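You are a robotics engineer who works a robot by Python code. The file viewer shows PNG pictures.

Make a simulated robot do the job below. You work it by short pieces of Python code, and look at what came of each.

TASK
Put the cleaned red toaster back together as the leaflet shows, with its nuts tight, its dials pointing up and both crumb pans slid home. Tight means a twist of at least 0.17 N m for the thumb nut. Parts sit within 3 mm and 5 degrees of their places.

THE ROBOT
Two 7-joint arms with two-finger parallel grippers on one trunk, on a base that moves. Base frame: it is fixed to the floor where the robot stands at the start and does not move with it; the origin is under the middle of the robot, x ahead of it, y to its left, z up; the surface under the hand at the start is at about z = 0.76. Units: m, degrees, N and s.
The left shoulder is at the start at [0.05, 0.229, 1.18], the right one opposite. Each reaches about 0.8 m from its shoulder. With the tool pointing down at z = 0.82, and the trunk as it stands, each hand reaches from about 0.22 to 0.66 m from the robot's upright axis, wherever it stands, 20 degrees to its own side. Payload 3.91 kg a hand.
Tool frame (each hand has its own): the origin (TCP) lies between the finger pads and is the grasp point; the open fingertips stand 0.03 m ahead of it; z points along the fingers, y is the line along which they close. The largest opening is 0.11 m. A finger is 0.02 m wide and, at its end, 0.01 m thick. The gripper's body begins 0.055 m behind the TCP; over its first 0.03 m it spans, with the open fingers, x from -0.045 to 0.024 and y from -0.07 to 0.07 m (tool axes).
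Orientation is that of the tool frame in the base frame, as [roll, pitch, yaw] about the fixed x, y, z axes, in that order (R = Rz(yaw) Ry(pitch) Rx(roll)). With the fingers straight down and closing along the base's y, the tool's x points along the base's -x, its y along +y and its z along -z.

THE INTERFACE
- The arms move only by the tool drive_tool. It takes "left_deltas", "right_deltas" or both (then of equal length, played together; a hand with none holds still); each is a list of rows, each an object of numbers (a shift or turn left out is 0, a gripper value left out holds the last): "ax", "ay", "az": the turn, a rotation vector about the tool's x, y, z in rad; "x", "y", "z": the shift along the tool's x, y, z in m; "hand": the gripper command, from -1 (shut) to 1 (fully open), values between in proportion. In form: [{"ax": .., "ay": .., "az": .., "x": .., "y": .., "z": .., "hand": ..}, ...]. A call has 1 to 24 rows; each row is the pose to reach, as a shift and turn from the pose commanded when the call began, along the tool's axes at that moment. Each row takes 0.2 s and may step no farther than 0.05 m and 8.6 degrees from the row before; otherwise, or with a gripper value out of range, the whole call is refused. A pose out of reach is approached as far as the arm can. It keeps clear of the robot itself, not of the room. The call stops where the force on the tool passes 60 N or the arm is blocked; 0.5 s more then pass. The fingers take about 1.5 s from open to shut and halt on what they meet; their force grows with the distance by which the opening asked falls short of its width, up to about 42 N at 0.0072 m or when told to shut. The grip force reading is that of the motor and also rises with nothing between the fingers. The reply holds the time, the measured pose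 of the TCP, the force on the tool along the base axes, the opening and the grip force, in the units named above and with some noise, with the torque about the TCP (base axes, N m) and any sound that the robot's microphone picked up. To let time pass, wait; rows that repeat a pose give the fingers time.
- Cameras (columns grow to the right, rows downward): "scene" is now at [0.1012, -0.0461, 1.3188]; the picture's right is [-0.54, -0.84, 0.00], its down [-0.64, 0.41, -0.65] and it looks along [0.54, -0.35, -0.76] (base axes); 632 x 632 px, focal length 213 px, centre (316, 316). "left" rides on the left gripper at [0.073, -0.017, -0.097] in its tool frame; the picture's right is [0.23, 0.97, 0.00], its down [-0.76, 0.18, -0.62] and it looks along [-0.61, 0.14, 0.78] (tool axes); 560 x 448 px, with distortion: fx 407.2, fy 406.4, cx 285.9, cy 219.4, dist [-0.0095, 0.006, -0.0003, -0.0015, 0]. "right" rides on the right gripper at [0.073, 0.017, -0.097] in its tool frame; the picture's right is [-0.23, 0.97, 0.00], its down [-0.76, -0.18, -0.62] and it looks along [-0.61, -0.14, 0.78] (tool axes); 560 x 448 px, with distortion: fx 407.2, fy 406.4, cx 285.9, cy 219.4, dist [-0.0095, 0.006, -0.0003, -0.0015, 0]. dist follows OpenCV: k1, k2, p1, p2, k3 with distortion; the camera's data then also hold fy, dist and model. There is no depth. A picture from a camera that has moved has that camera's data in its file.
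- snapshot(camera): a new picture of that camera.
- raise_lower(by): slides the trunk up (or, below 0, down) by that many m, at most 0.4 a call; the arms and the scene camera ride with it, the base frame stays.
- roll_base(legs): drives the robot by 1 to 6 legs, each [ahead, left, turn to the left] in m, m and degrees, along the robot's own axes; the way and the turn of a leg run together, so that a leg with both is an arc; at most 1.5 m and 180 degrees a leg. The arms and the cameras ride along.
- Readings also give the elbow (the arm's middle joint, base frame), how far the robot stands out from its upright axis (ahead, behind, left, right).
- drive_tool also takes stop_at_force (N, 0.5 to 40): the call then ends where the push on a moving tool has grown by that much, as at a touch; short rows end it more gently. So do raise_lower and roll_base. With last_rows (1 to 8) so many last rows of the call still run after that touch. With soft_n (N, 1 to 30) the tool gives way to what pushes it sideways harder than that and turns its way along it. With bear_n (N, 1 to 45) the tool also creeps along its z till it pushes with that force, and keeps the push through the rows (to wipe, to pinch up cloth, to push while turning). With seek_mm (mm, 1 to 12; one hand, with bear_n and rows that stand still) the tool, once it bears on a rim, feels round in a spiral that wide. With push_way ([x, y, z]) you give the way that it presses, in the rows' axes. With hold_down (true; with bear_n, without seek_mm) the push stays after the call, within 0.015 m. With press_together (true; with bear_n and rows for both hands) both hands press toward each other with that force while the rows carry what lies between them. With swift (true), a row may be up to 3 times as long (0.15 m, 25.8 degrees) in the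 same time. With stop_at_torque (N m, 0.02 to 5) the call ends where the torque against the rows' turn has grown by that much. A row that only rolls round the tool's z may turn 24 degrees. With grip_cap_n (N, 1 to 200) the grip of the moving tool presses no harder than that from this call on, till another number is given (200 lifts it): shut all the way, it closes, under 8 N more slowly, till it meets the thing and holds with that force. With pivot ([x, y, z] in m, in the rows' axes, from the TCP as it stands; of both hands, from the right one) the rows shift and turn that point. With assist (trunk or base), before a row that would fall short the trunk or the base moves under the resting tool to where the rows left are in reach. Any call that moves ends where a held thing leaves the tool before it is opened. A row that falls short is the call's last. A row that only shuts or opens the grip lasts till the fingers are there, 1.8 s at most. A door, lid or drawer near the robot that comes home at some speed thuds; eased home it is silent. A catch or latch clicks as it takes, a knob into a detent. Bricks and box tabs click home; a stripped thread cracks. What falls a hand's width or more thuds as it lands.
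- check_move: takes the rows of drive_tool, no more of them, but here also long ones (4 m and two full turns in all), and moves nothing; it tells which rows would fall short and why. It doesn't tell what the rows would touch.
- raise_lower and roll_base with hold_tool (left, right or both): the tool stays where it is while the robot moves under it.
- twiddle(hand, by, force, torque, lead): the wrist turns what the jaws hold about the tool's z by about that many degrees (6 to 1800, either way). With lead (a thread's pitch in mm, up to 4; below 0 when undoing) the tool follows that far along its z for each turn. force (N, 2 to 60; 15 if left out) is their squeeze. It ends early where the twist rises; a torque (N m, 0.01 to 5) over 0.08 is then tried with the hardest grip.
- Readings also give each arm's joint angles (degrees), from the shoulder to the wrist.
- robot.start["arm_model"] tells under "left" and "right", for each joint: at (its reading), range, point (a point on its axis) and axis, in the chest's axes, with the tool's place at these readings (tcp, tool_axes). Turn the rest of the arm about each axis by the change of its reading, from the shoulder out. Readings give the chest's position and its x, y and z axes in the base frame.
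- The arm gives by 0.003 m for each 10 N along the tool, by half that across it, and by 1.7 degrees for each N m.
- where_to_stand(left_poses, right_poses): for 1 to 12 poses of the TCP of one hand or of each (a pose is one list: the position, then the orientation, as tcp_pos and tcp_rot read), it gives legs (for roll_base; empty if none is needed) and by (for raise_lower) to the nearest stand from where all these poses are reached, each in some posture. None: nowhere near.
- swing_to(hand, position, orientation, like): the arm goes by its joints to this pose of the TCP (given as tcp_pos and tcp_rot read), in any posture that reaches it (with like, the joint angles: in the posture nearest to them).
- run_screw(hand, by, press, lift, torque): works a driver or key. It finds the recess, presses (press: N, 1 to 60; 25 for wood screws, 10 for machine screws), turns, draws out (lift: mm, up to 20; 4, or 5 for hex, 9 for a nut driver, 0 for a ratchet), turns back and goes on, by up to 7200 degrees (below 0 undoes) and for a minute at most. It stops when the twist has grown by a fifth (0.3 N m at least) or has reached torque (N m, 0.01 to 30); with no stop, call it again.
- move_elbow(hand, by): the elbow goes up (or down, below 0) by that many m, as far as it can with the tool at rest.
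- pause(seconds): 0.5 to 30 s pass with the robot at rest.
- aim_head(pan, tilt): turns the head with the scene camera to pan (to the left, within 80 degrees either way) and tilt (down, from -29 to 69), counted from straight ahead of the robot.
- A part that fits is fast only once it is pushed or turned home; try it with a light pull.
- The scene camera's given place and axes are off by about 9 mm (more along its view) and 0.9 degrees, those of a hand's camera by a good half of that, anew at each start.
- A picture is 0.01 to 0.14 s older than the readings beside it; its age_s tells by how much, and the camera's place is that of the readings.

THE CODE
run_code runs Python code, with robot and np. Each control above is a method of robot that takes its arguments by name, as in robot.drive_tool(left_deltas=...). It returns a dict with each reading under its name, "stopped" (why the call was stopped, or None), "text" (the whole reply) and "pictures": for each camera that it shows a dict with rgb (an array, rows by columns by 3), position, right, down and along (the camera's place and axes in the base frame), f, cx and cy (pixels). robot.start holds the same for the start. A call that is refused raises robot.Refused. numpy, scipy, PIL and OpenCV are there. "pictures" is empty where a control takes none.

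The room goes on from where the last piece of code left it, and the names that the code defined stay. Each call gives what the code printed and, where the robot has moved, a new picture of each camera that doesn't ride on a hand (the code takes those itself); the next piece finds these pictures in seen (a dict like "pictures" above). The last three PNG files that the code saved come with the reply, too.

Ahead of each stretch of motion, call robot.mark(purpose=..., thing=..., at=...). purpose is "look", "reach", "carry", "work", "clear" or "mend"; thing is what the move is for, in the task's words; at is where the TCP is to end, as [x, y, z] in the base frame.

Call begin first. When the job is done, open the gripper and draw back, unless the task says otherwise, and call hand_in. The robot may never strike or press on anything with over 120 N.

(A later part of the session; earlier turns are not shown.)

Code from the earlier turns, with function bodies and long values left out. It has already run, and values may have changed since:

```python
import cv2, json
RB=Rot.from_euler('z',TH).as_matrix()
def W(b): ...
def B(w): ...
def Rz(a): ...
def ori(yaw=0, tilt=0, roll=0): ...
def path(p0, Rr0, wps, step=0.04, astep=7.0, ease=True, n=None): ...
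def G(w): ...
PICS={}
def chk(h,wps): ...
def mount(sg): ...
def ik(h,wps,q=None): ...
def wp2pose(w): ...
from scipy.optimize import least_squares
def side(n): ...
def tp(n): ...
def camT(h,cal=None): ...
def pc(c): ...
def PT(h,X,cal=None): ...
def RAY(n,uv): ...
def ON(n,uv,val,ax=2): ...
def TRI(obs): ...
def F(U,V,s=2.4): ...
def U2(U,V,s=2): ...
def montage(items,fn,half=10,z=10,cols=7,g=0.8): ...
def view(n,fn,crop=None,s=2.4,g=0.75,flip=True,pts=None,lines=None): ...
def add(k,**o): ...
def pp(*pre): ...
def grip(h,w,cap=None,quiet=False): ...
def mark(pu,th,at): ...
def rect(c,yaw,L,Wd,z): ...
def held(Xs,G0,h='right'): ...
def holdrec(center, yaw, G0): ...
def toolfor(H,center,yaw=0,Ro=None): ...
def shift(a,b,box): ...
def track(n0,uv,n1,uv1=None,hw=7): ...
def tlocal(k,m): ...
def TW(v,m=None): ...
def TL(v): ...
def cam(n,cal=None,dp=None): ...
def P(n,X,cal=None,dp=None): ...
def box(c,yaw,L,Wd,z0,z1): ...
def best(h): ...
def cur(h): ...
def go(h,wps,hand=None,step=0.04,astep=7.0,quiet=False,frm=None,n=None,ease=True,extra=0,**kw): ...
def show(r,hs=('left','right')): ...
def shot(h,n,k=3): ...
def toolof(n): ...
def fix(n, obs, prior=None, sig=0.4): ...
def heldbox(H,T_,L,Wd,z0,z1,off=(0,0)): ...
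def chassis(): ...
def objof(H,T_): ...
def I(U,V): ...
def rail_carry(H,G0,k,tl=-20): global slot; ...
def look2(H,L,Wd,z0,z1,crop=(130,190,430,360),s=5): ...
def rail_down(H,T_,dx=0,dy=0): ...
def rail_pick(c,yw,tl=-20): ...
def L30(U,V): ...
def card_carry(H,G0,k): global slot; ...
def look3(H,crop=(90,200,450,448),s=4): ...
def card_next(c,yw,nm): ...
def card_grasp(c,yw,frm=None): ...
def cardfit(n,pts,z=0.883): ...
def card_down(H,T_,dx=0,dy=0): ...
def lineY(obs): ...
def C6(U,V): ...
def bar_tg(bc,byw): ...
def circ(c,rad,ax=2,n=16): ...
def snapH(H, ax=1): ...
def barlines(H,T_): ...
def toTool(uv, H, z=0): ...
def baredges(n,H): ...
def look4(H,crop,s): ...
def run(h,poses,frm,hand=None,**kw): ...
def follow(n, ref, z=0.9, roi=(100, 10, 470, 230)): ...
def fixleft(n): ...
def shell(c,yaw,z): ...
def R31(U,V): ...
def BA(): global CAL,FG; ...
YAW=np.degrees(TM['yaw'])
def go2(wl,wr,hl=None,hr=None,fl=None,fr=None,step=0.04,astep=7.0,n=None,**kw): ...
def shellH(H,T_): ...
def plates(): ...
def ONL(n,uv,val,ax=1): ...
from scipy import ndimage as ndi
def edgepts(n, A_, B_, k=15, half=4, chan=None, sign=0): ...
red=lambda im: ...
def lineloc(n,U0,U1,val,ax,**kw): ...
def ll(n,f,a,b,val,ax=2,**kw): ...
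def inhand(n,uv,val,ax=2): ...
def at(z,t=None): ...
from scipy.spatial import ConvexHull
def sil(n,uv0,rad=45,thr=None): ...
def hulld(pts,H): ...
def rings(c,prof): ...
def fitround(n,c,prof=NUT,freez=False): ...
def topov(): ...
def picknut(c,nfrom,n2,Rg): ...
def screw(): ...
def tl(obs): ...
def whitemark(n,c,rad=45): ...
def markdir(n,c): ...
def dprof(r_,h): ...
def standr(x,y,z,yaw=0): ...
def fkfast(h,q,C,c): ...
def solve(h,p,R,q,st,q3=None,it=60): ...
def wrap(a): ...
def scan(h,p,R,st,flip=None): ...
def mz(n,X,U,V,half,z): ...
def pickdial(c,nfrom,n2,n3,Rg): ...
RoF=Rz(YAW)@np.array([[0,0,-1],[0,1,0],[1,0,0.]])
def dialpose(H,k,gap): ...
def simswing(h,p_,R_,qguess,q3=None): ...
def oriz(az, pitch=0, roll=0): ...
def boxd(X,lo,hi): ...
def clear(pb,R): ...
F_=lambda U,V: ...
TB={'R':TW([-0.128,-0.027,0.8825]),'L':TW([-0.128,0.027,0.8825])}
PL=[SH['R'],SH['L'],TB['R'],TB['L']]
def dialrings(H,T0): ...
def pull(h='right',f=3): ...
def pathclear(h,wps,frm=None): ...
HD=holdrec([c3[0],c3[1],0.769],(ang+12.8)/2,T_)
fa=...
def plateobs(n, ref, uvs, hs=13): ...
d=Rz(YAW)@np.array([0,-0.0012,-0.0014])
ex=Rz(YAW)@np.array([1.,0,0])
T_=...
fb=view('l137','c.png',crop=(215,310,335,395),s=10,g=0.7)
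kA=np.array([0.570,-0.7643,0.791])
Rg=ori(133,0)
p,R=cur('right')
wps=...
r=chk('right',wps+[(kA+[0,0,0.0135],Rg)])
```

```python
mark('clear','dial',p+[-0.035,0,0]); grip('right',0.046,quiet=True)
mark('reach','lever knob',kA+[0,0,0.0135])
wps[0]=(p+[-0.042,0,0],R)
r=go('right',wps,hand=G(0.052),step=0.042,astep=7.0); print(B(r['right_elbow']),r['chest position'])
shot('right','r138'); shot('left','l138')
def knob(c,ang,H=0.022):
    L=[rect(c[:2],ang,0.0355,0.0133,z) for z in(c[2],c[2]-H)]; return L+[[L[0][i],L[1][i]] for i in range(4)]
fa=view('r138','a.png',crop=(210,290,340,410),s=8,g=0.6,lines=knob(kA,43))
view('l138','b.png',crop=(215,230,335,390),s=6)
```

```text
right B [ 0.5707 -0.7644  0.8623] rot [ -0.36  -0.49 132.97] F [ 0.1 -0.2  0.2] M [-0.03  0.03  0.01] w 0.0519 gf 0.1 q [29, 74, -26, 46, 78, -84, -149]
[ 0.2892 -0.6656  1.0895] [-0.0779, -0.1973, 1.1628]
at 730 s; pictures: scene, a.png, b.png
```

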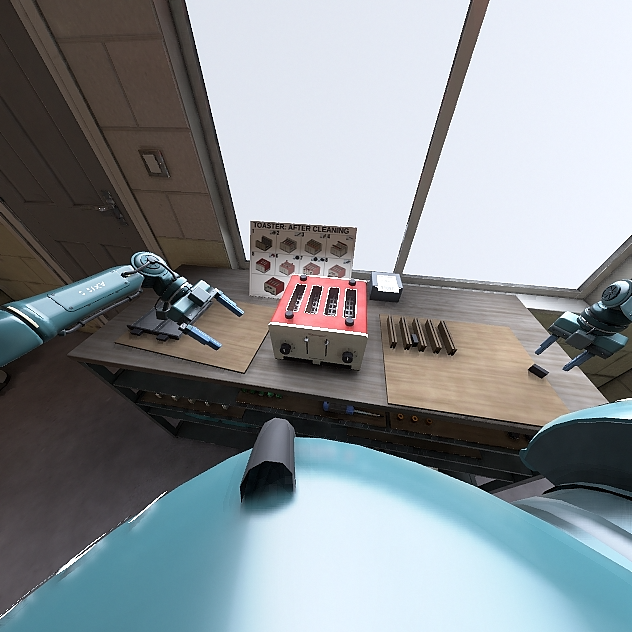

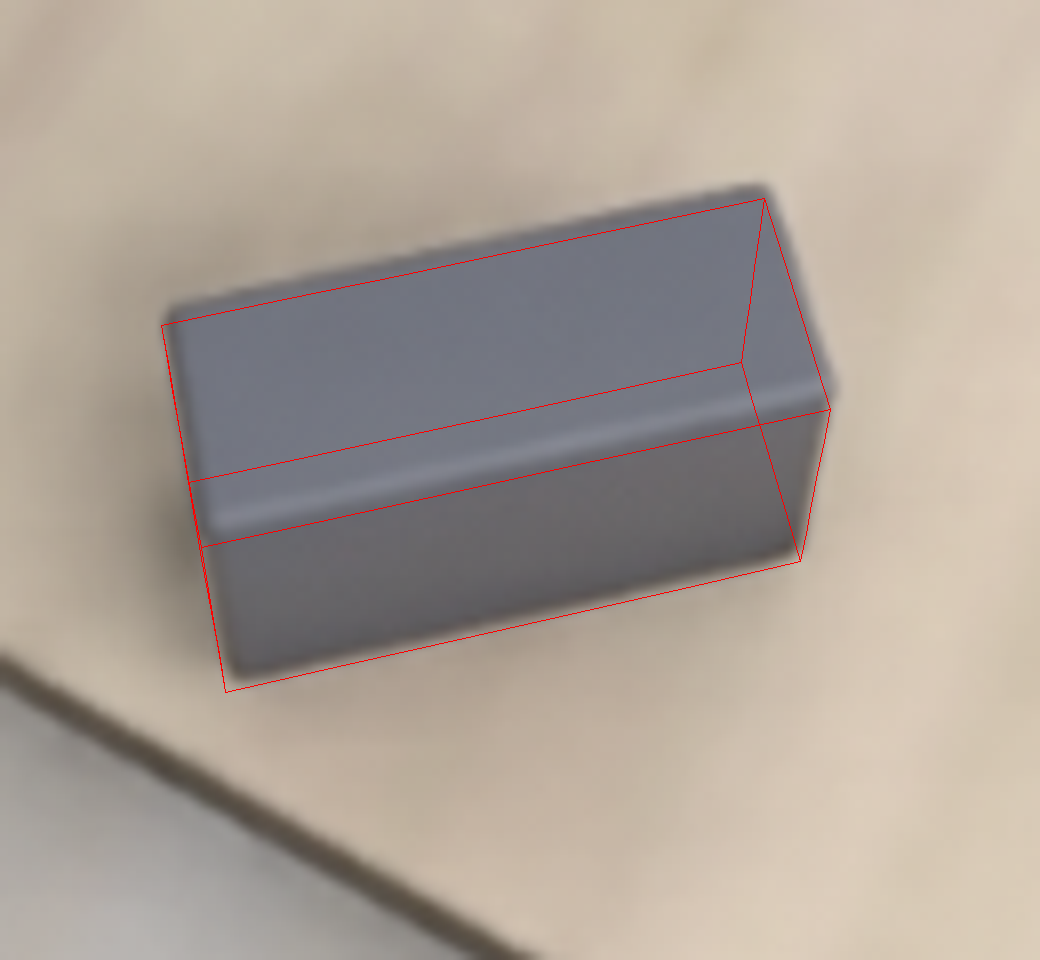

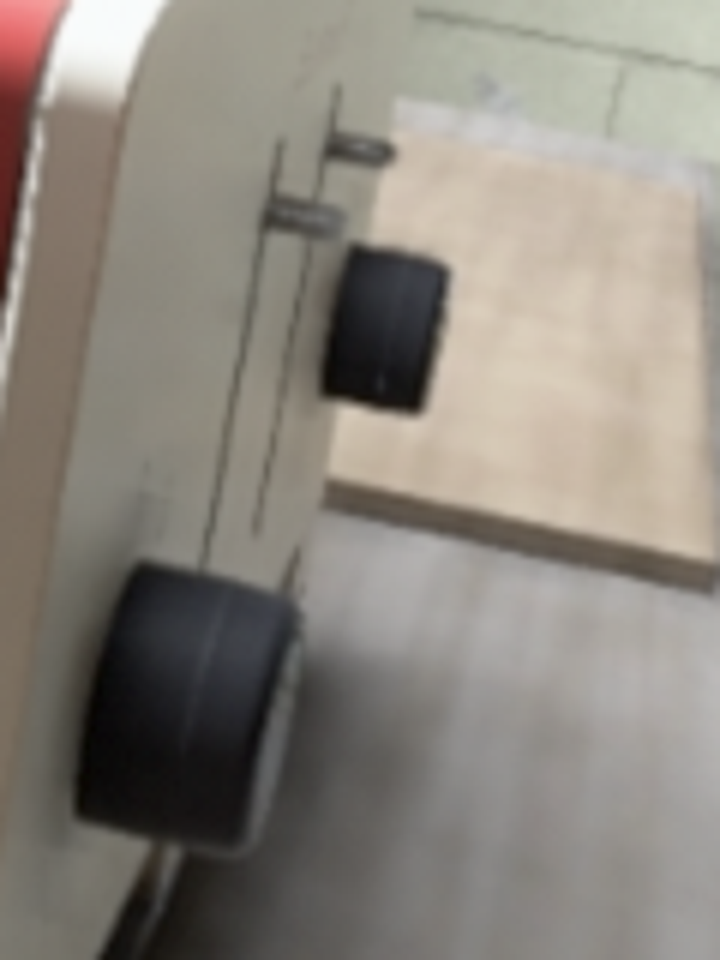

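```python
def kpts(c,ang,L=0.0358,Wd=0.0138,H=0.022):
    return np.array(rect(c[:2],ang,L-0.001,Wd-0.001,c[2])[:4]+rect(c[:2],ang,L,Wd,c[2]-0.0007)[:4]+rect(c[:2],ang,L,Wd,c[2]-H+0.0005)[:4])
def silH(n,H,half=5,k=7,skip=()):
    hv=H[ConvexHull(H).vertices]; out=[]
    for i in range(len(hv)):
        a,b=hv[i],hv[(i+1)%len(hv)]
        if np.linalg.norm(b-a)>10 and not any(f(a,b) for f in skip): out.append(edgepts(n,a+(b-a)*0.12,a+(b-a)*0.88,k=k,half=half))
    return np.concatenate(out)
def fitbox(n,c,ang,freez=False,half=5):
    c=np.array(c,float); pts=silH(n,P(n,kpts(c,ang)),half)
    f=lambda e:c+[e[0],e[1],e[2] if freez else 0]
    so=least_squares(lambda e:hulld(pts,P(n,kpts(f(e),ang+e[3]*1000))),np.zeros(4),loss='cauchy',f_scale=0.5,x_scale=0.001)
    return f(so.x),round(ang+so.x[3]*1000,2),np.round(np.median(np.abs(so.fun)),2)
c,a,e=fitbox('r138',kA,43); print(c,a,e,fitbox('r138',c,a,True,3))
T_=toolof('r138'); Rg=ori(a+90,0)
r=run('right',[(np.array([c[0],c[1],z]),Rg) for z in (0.848,0.825,0.81,0.8045)],T_)
shot('right','r139'); T_=toolof('r139'); c2,a2,e=fitbox('r139',c,a,half=7); c2,a2,e=fitbox('r139',c2,a2,half=3); d=(RB.T@T_[1]).T@(c2-T_[0]); print(c2,a2,e,d,fitbox('r139',c2,a2,True,3))
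view('r139','a.png',crop=(190,200,370,360),s=6,g=0.6,lines=knob(c2,a2))
```

```text
[ 0.5695 -0.7631  0.791 ] 43.67 0.25 (array([ 0.5697, -0.7635,  0.7921]), np.float64(43.56), np.float64(0.27))
right B [ 0.5686 -0.7632  0.8054] rot [  0.16   0.3  133.71] F [-0.6 -0.   0.1] M [0.01 0.   0.02] w 0.0519 gf 0.0 q [29, 68, -27, 40, 75, -77, -152]
[ 0.5683 -0.7624  0.791 ] 43.86 0.35 [-0.0009 -0.0004  0.0144] (array([ 0.569 , -0.7633,  0.7928]), np.float64(43.62), np.float64(0.23))
at 731 s; pictures: scene, a.png
```

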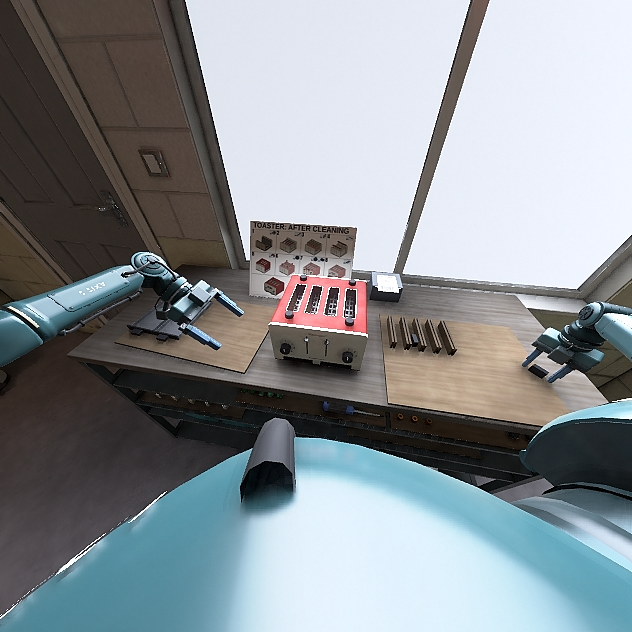

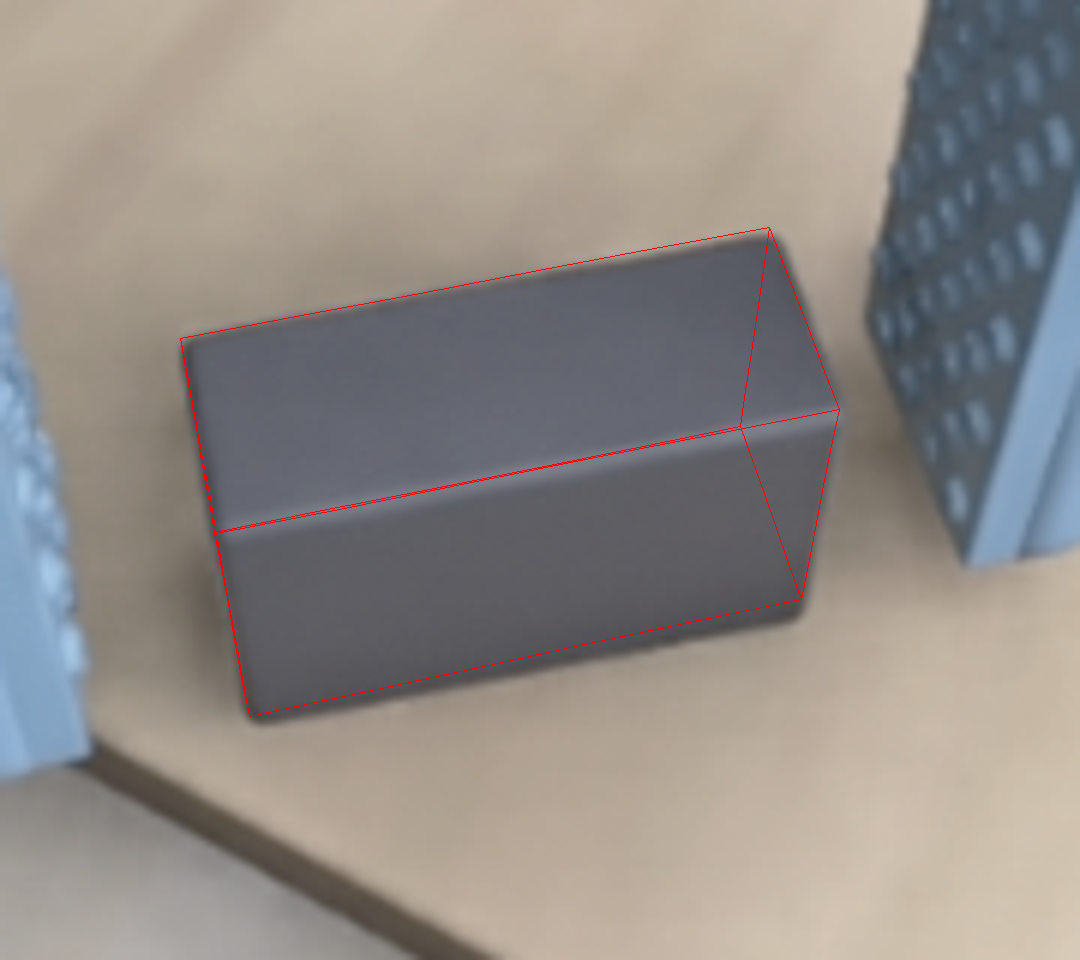

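```python
S2={n:silH(n,P(n,kpts(np.array([0.5693,-0.7633,0.7925]),43.6,H=0.0235)),3) for n in('r138','r139')}
so=least_squares(lambda e:np.concatenate([hulld(S2[n],P(n,kpts(np.array([e[2*i],e[2*i+1],0.769+e[6]]),e[7]*1000,e[4],e[5],e[6]))) for i,n in enumerate(S2)]),[0.5693,-0.7633,0.5693,-0.7633,0.036,0.014,0.023,0.0436],loss='cauchy',f_scale=0.5,x_scale=0.001)
print(np.round(so.x,4),np.median(np.abs(so.fun)))
KL,KW,KH=so.x[4:7]; kpts.__defaults__=(KL,KW,KH)
c2=np.array([so.x[2],so.x[3],0.769+KH]); a2=so.x[7]*1000
r=grip('right',0.0); assert 0.033<r['right_grip_width']<0.038
shot('right','r140'); T_=toolof('r140')
def kframe(ang): return ang-90
c3,a3,e=fitbox('r140',c2,a2,half=3); print(c3,a3,e,(RB.T@T_[1]).T@(c3-T_[0]),(RB.T@T_[1]).T@(c2-T_[0]))
def knob(c,ang): 
    L=[rect(c[:2],ang,KL,KW,z) for z in(c[2],c[2]-KH)]; return L+[[L[0][i],L[1][i]] for i in range(4)]
view('r140','a.png',crop=(190,200,370,360),s=6,g=0.6,lines=knob(c3,a3))
```

```text
[ 0.5701 -0.7642  0.5692 -0.7638  0.0353  0.0129  0.0253  0.0433] 0.18994314457474104
right B [ 0.5685 -0.7633  0.8054] rot [  0.17   0.31 133.71] F [ 0.4 -0.1  1. ] M [-0.02  0.01  0.05] w 0.0347 gf 42.3 q [28, 68, -27, 40, 75, -77, -152]
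[ 0.5693 -0.7639  0.7943] 43.19 0.27 [ 0.0009 -0.0002  0.0111] [ 0.0008 -0.0002  0.0111]
at 732 s; pictures: scene, a.png
```

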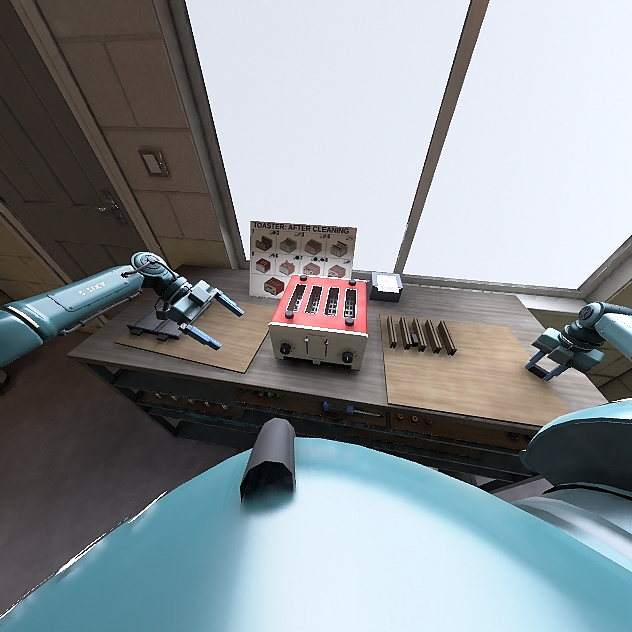

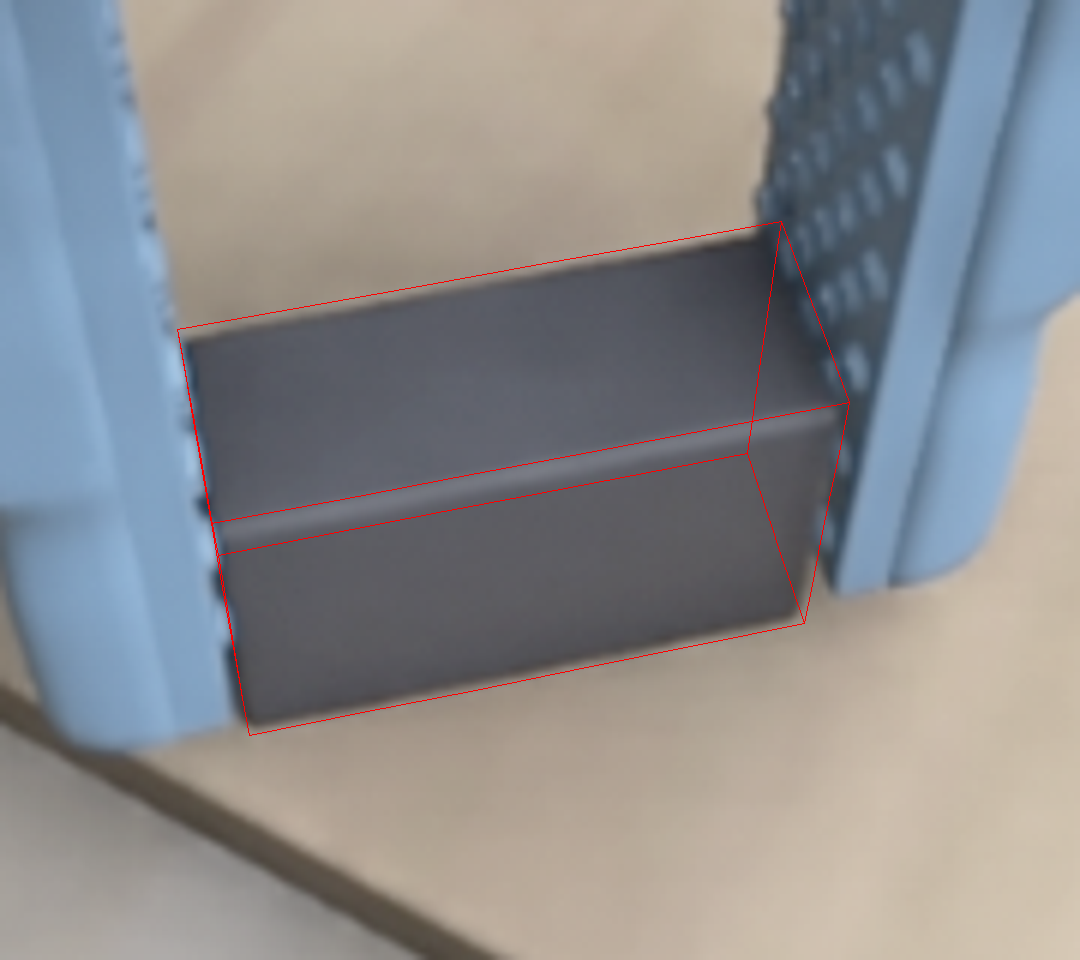

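```python
HK=holdrec([c3[0]-0.0002,c3[1]+0.0002,0.769],43.7-90,T_); print(HK)
def knobpose(H,k,gap): return toolfor(H,TB[k]+Rz(YAW)@[-gap,0,0],Ro=RoF)
ph,Rh_=knobpose(HK,'R',0.035); p=T_[0]
wps=[(p+[-0.003,0.003,0.05],Rg),(np.array([0.50,-0.54,0.89]),oriz(-22,68)),(np.array([0.425,-0.32,0.885]),oriz(-3,30)),(ph+[-0.008,-0.04,0.0],oriz(0,4)),(ph,Rh_)]
print(pathclear('right',wps),ik('right',wps)); r=chk('right',wps)
if 'every' in r['text']:
    mark('carry','lever knob',knobpose(HK,'R',0.0)[0])
    r=go('right',wps,frm=T_,step=0.04,astep=6.5); print(B(r['right_elbow']))
    shot('right','r141'); shot('left','l141'); T_=toolof('r141'); print(TL(objof(HK,T_)[0]))
    fa=view('r141','a.png',crop=(170,220,400,420),s=5,g=0.55,pts=PL); fb=view('l141','c.png',crop=(250,232,340,292),s=14,g=0.7,pts=PL)
```

```text
(array([ 0.0004, -0.0002,  0.0364]), array([[ 1.    ,  0.0001,  0.0054],
       [ 0.0001, -1.    ,  0.0029],
       [ 0.0054, -0.0029, -1.    ]]))
[0.016 0.031 0.05 ] [ 13.  17. -70. 108. -72. -91. -95.]
every row is in reach
right B [ 0.4104 -0.1491  0.8833] rot [176.54  89.93  -2.61] F [-0.1  0.3  0.2] M [-0.    0.01 -0.02] w 0.0347 gf 42.2 q [16, 18, -74, 108, -69, -94, -95]
[ 0.2425 -0.4535  0.8777]
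[-0.1646 -0.0259  0.8838]
at 736 s; pictures: scene, a.png, c.png
```

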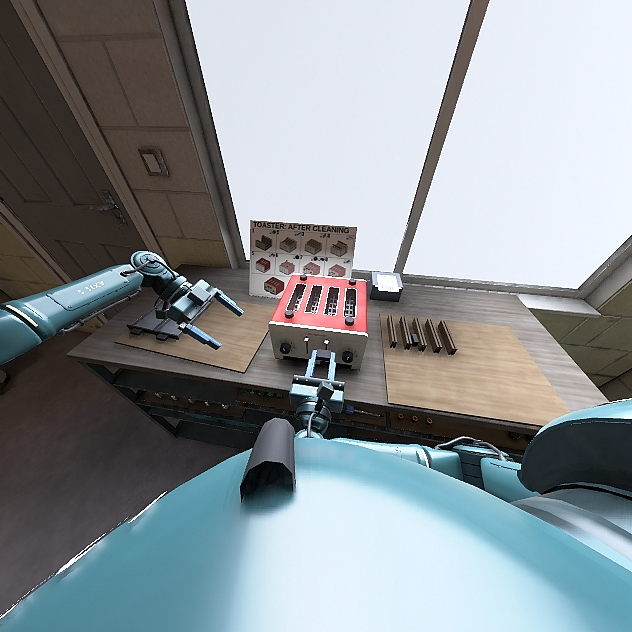

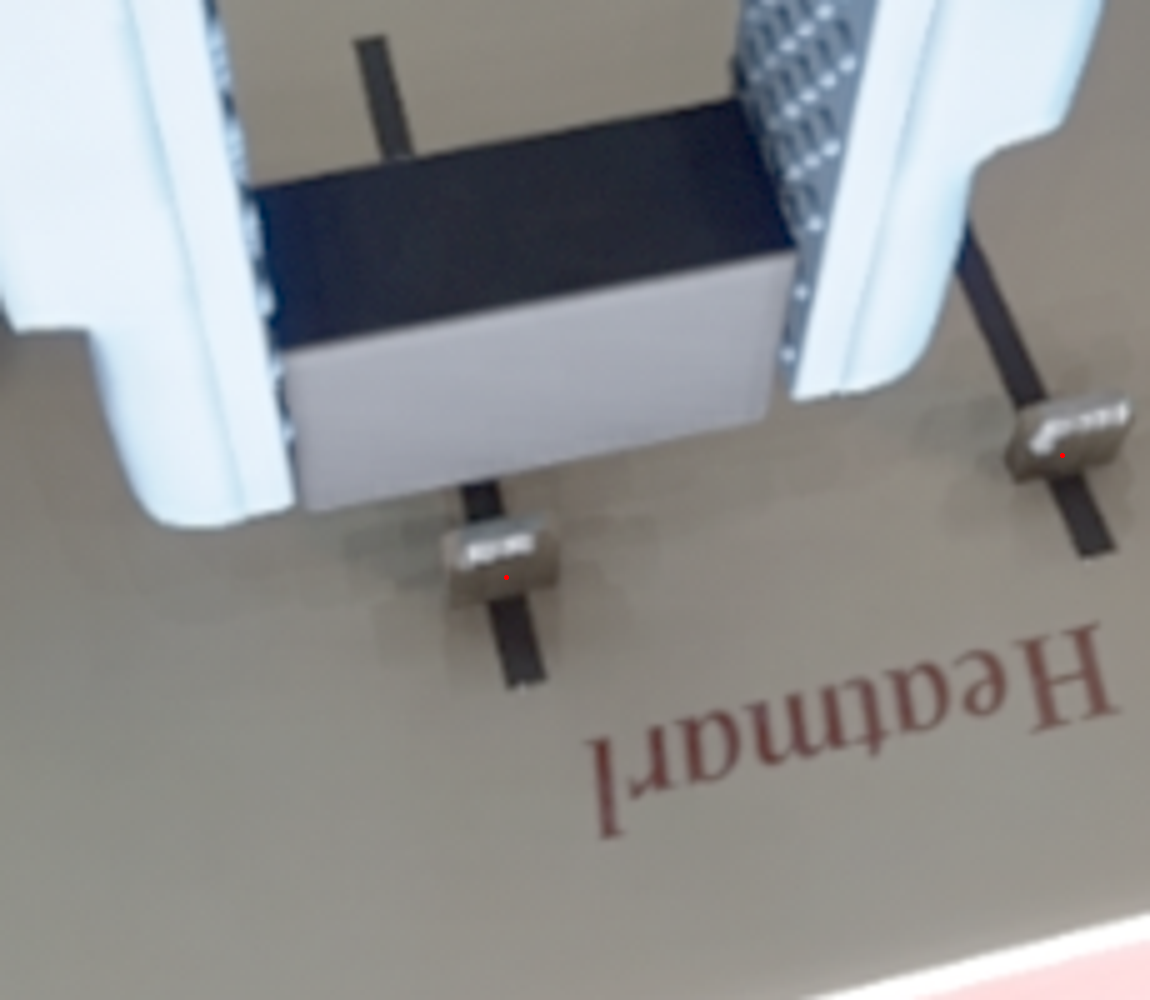

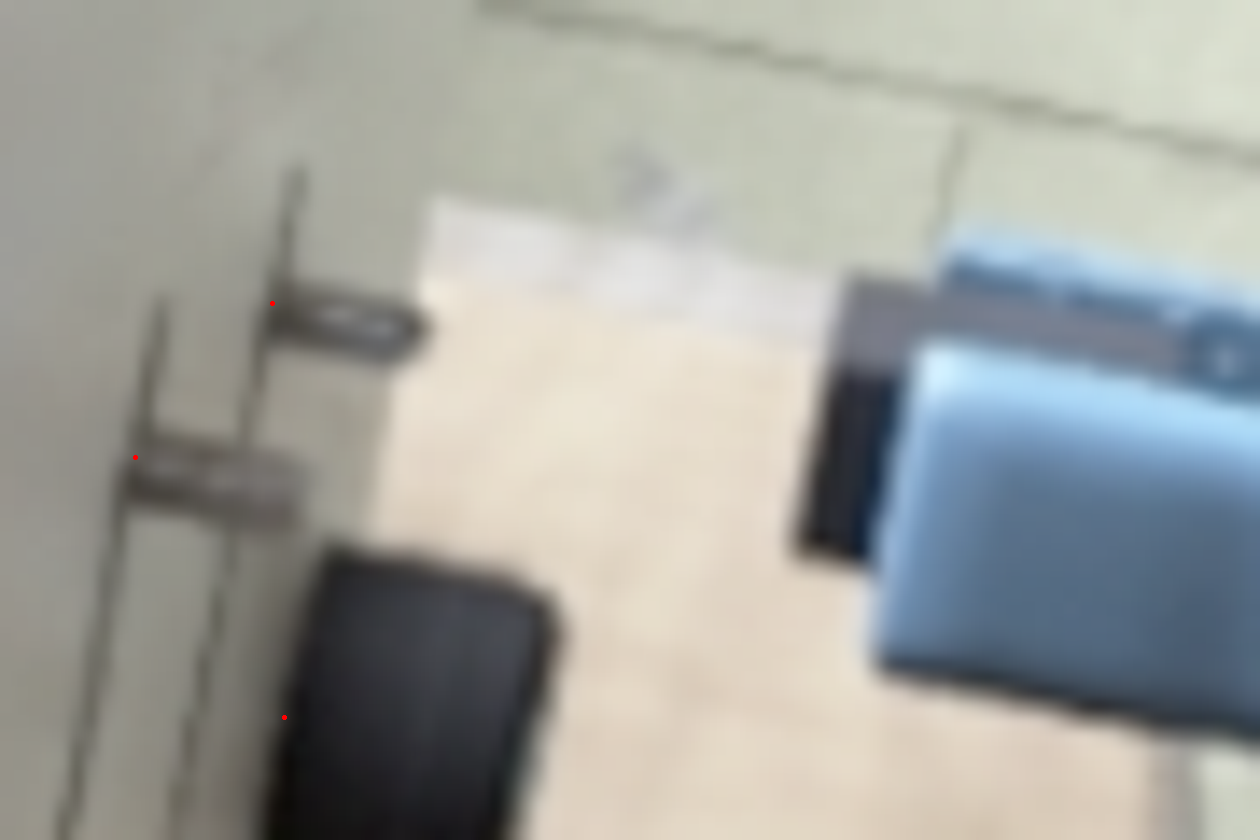

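```python
yk=-0.026
k1=ONL('l141',fb(845,272),yk-0.0177,1);k2=ONL('l141',fb(793,551),yk+0.0177,1); t1=ONL('l141',fb(345,291),-0.033,1);t2=ONL('l141',fb(335,359),-0.021,1)
print('left: knob',k1,k2,(k1[2]+k2[2])/2,'tab',t1,t2,(t1[2]+t2[2])/2)
print('right: tab base top corners',ONL('r141',fa(450,607),-0.128,0),ONL('r141',fa(560,585),-0.128,0),'slot top',ONL('r141',fa(527,684),-0.128,0),'slot bot',ONL('r141',fa(370,38),-0.128,0))
print('tab tip lower edge',ONL('r141',fa(450,527),-0.1385,0),ONL('r141',fa(552,512),-0.1385,0))
print('knob top edge of base',ONL('r141',fa(305,511),-0.1646,0),ONL('r141',fa(765,418),-0.1646,0))
o,Ro=objof(HK,T_); print(TL(o),np.round(Rz(-YAW)@Ro,4))
```

```text
left: knob [-0.165  -0.0437  0.8896] [-0.1657 -0.0083  0.8773] 0.8834736501482152 tab [-0.1321 -0.033   0.8832] [-0.1335 -0.021   0.8809] 0.8820338084280048
right: tab base top corners [-0.128  -0.0326  0.8842] [-0.128  -0.0224  0.8843] slot top [-0.128  -0.0275  0.8926] slot bot [-0.128  -0.0275  0.8175]
tab tip lower edge [-0.1385 -0.0318  0.8815] [-0.1385 -0.0228  0.8821]
knob top edge of base [-0.1646 -0.0438  0.8902] [-0.1646 -0.0087  0.8905]
[-0.1646 -0.0259  0.8838] [[ 0.0042 -0.0018 -1.    ]
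 [-0.      1.     -0.0018]
 [ 1.      0.0001  0.0042]]
at 736 s; pictures: none, as the robot has not moved
```

```python
TB['R']=TW([-0.128,-0.0272,0.8827])
r=run('right',[knobpose(HK,'R',g) for g in (0.030,0.021,0.0145)],T_)
shot('right','r142'); shot('left','l142'); T_=toolof('r142'); o=TL(objof(HK,T_)[0]); print(o)
ref=[fa(527,684),fa(680,765),fa(1060,680)]
print(plateobs('r142','r141',ref))
fb=view('l142','c.png',crop=(250,232,340,292),s=14,g=0.7)
view('r142','a.png',crop=(170,220,400,420),s=5,g=0.55)
```

```text
right B [ 0.4331 -0.1498  0.8816] rot [-171.75   89.38    9.1 ] F [ 0.3  0.  -0.1] M [ 0.01  0.   -0.06] w 0.0347 gf 42.1 q [19, 19, -73, 106, -67, -93, -93]
[-0.1418 -0.0271  0.8824]
[[0.97 0.9  0.5 ]
 [0.98 0.9  0.5 ]
 [0.99 0.9  0.5 ]]
at 737 s; pictures: scene, c.png, a.png
```

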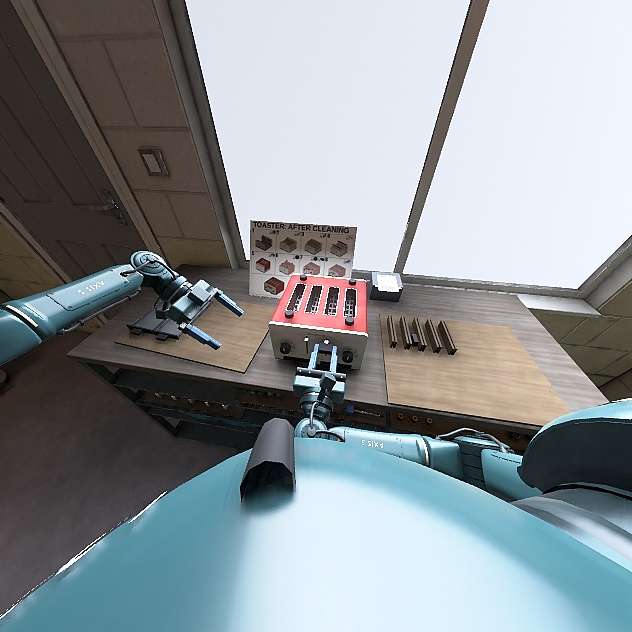

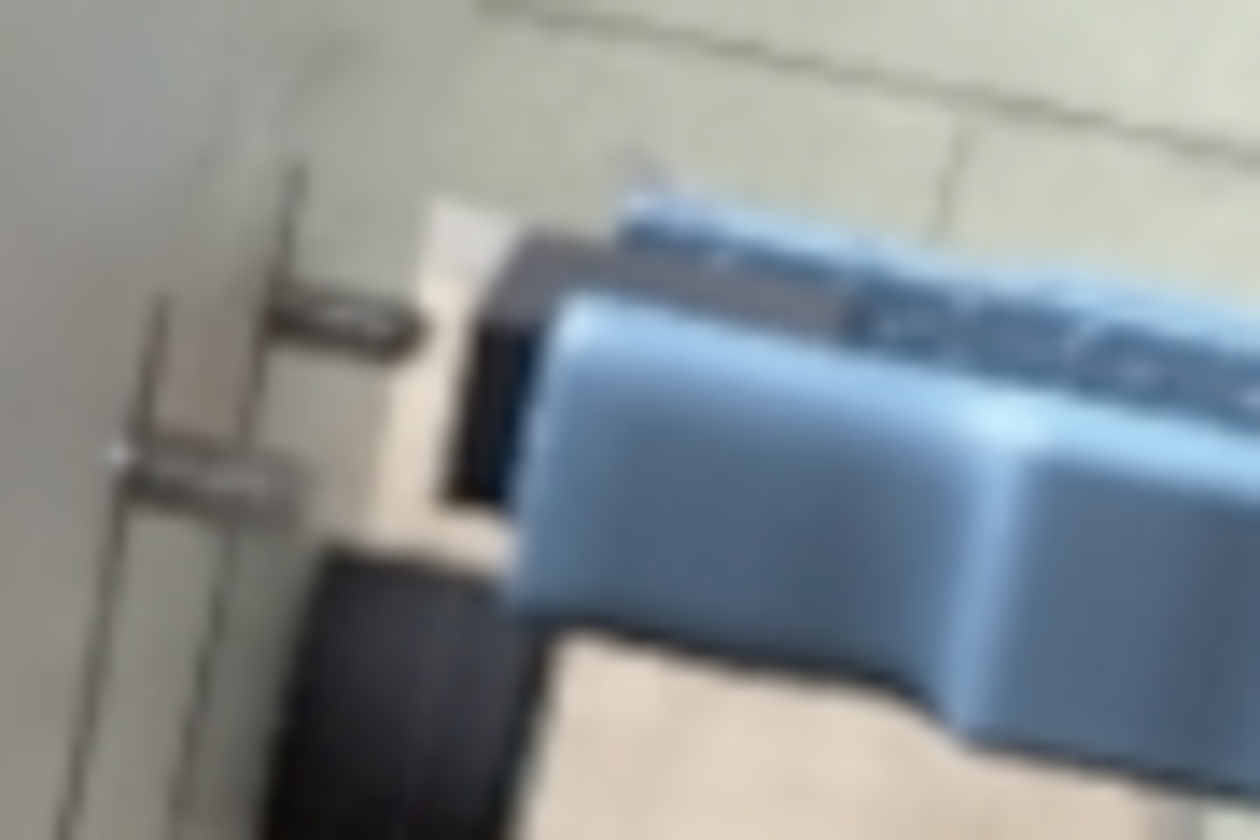

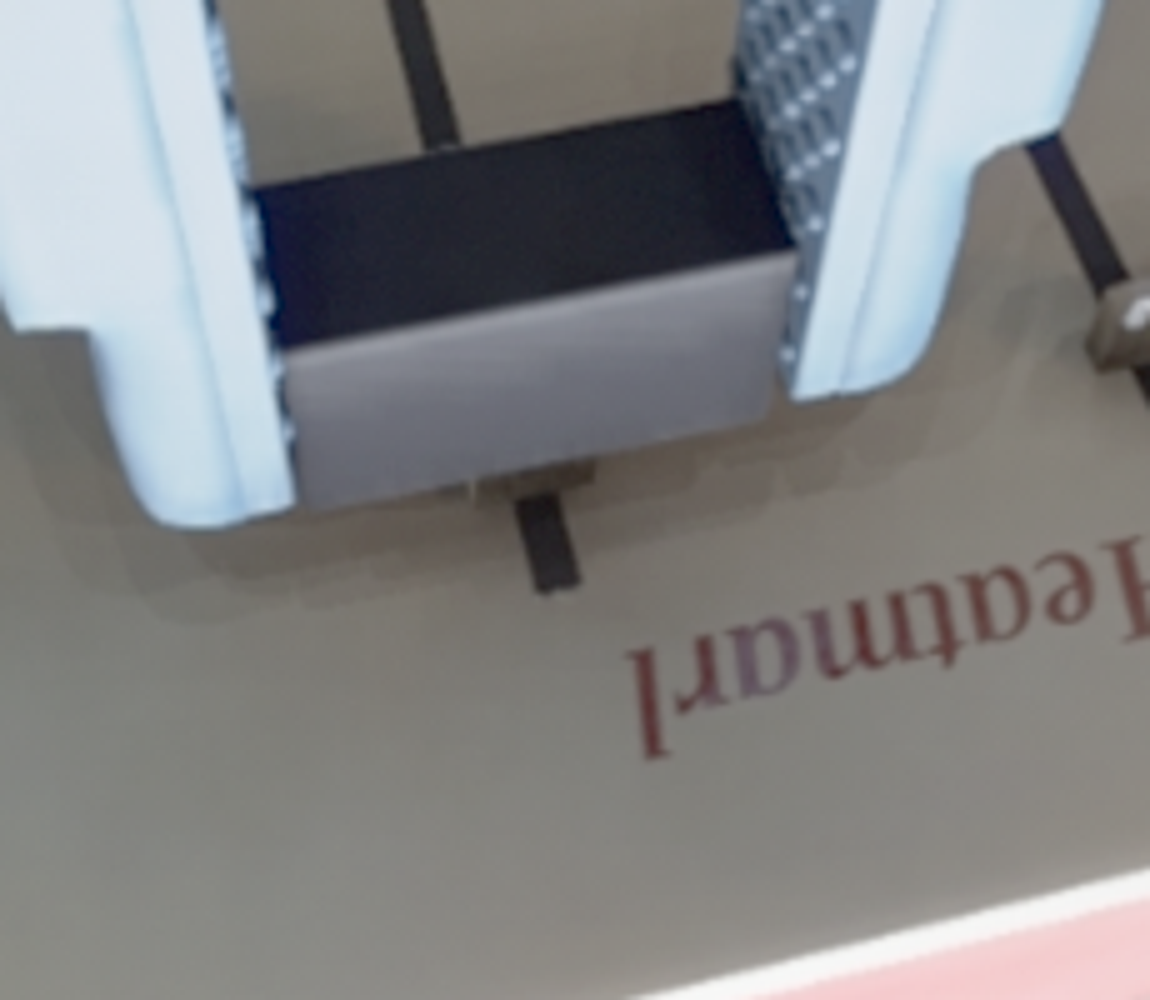

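```python
yk=-0.028
k1=ONL('l142',fb(522,229),yk-0.0177,1);k2=ONL('l142',fb(441,502),yk+0.0177,1); zl=(k1[2]+k2[2])/2; print(k1,k2,zl)
dz=((0.8820-zl)+0.0009)/2; print(dz)
p,R=T_; d=Rz(YAW)@np.array([0,0.0006,dz]); ex=Rz(YAW)@np.array([1.,0,0])
r=run('right',[(p+d+ex*g,R) for g in (0.001,0.003,0.005,0.008,0.011,0.014,0.016,0.018,0.019)],T_,stop_at_force=6)
shot('right','r143'); shot('left','l143'); T_=toolof('r143'); print(TL(objof(HK,T_)[0]))
if 'snap' in r['text']:
    mark('work','lever knob',T_[0]); r=pull(); shot('right','r143'); shot('left','l143'); T_=toolof('r143'); print(TL(objof(HK,T_)[0]))
print(plateobs('r143','r141',ref[:2]))
fb=view('l143','c.png',crop=(250,232,340,292),s=14,g=0.7)
view('r143','a.png',crop=(170,220,400,420),s=5,g=0.55)
```

```text
[-0.142  -0.0457  0.8879] [-0.1428 -0.0103  0.8754] 0.8816673718028957
0.0006163140985521672
STOPPED: stopped in row 9 (right hand): the force on the tool changed by as much as was asked; the commanded pose now lies on the row's line, as far along as the tool got
right B [ 0.4461 -0.149   0.8813] rot [-176.45   89.52    4.17] F [-0.8  1.   0.6] M [ 0.05  0.06 -0.06] w 0.0347 gf 41.9 q [20, 19, -71, 105, -66, -91, -93]
  > heard: snap
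  > stopped in row 9 (right hand): the force on the tool changed by as much as was asked; the commanded pose now lies on the row's line, as far along as the tool got
[-0.1288 -0.0266  0.8821]
STOPPED: stopped in row 4 (right hand): the force on the tool changed by as much as was asked; the commanded pose now lies on the row's line, as far along as the tool got
right B [ 0.4461 -0.149   0.8814] rot [-174.67   89.57    6.05] F [-0.4  0.5  0.7] M [ 0.01  0.01 -0.05] w 0.0347 gf 42.0 q [20, 19, -71, 105, -66, -91, -93]
  > stopped in row 4 (right hand): the force on the tool changed by as much as was asked; the commanded pose now lies on the row's line, as far along as the tool got
[-0.1288 -0.0266  0.8821]
[[ 0.68  0.7  -0.8 ]
 [ 0.97  0.8  -0.9 ]]
at 741 s; pictures: scene, c.png, a.png
```

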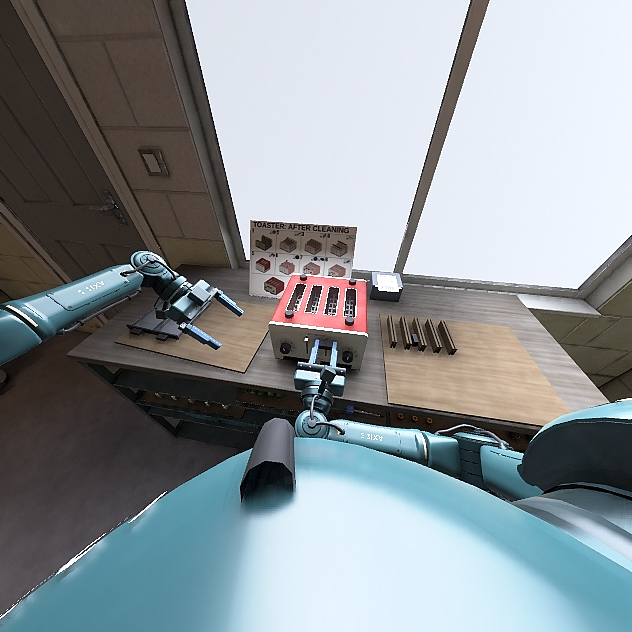

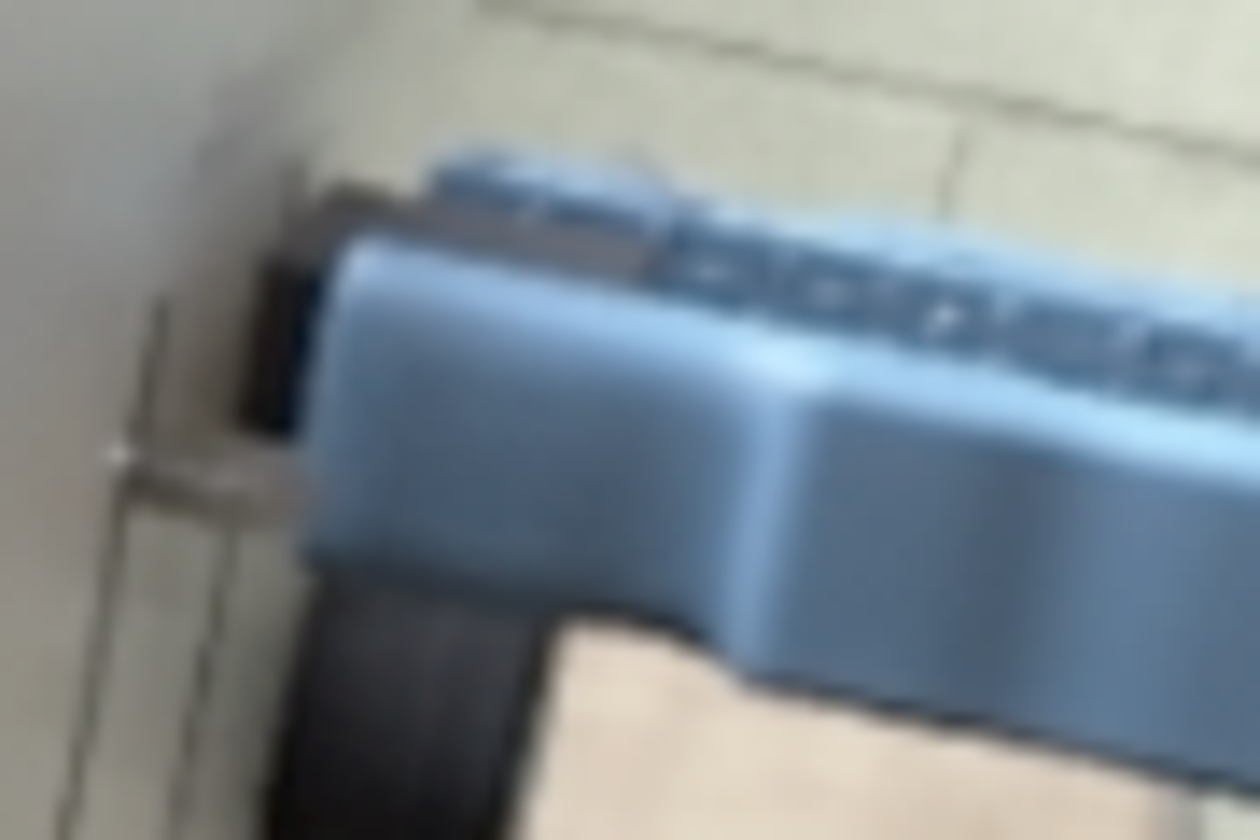

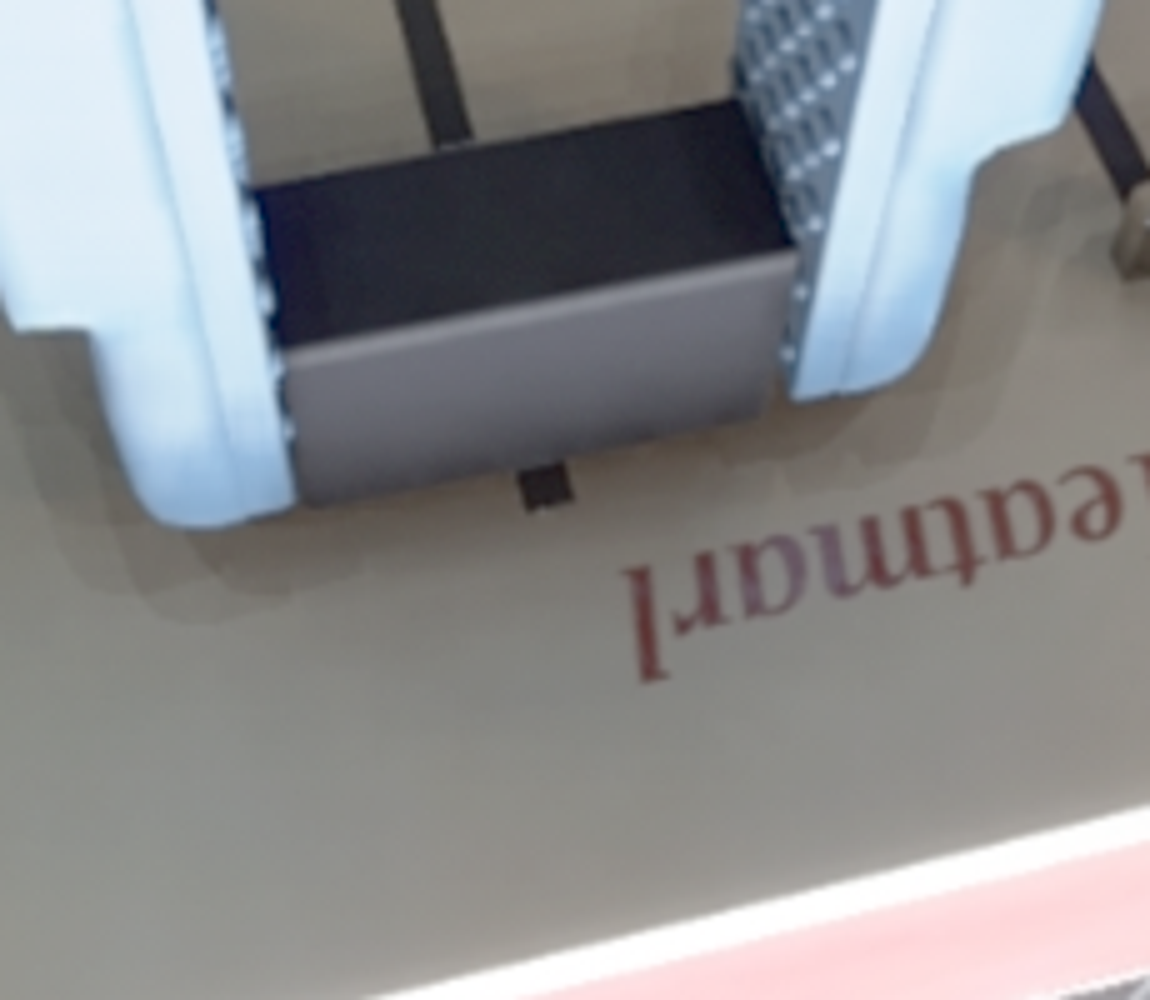

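```python
print('r128 strips',[np.round(ON('r128',F(*u),0.809),4) for u in((136,776),(102,990),(253,782),(200,984))])
print('r82 strips',[np.round(ON('r82',F(*u),0.809),4) for u in((343,512),(20,590),(360,620),(20,692))])
kB=np.array([0.626,-0.4245,0.769+KH]); Rg=ori(93.5,0)
p,R=cur('right')
wps=[(p+[-0.045,0,0],R),(np.array([0.415,-0.25,0.895]),oriz(-5,14)),(np.array([0.48,-0.39,0.905]),oriz(-30,50)),(kB+[-0.03,-0.005,0.11],ori(100,-5)),(kB+[0,0,0.085],Rg)]
print(pathclear('right',wps),[ik('right',wps[:i]) for i in (2,3,4,5)]); r=chk('right',wps+[(kB+[0,0,0.0105],Rg)])
print(len(path(W(p),R,[(W(w[0]),w[1]) for w in wps],0.04,7)))
```

```text
r128 strips [array([ 0.579 , -0.4379,  0.809 ]), array([ 0.7014, -0.435 ,  0.809 ]), array([ 0.5792, -0.4105,  0.809 ]), array([ 0.6999, -0.4062,  0.809 ])]
r82 strips [array([ 0.5901, -0.4406,  0.809 ]), array([ 0.6867, -0.4333,  0.809 ]), array([ 0.59  , -0.4059,  0.809 ]), array([ 0.6896, -0.4029,  0.809 ])]
[0.008 0.053 0.033] [array([  11.,   32.,  -65.,  129.,  -54., -100., -100.]), array([   9.,   40.,  -21.,  133.,    2., -114., -105.]), array([  35.,   24.,    4.,   87.,   15., -124.,  -89.]), array([  38.,   22.,    7.,   76.,   14., -117.,  -86.])]
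every row is in reach
21
at 741 s; pictures: scene
```

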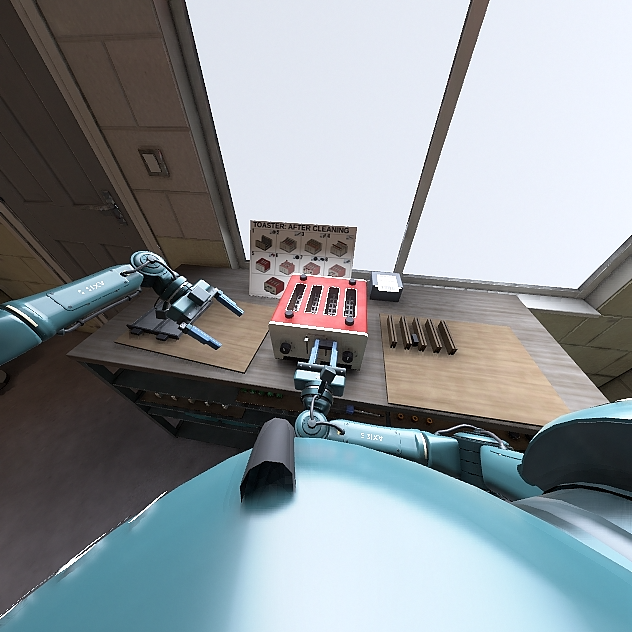

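```python
mark('clear','lever knob',p+[-0.045,0,0]); grip('right',0.048,quiet=True)
mark('reach','lever knob',kB+[0,0,0.0105])
r=go('right',wps,hand=G(0.05),step=0.04,astep=7.0); print(B(r['right_elbow']),r['chest position'])
shot('right','r144'); shot('left','l144')
fa=view('r144','a.png',g=0.6,lines=knob(kB,3.5))
view('l144','b.png',crop=(215,230,335,390),s=6)
```

```text
right B [ 0.6273 -0.4251  0.879 ] rot [-0.08  0.05 93.64] F [-0.1  0.1 -0.4] M [ 0.   -0.01  0.  ] w 0.0501 gf 0.0 q [42, 43, -23, 76, 49, -106, -67]
[ 0.3617 -0.5465  1.0022] [-0.0785, -0.1978, 1.1634]
at 746 s; pictures: scene, a.png, b.png
```

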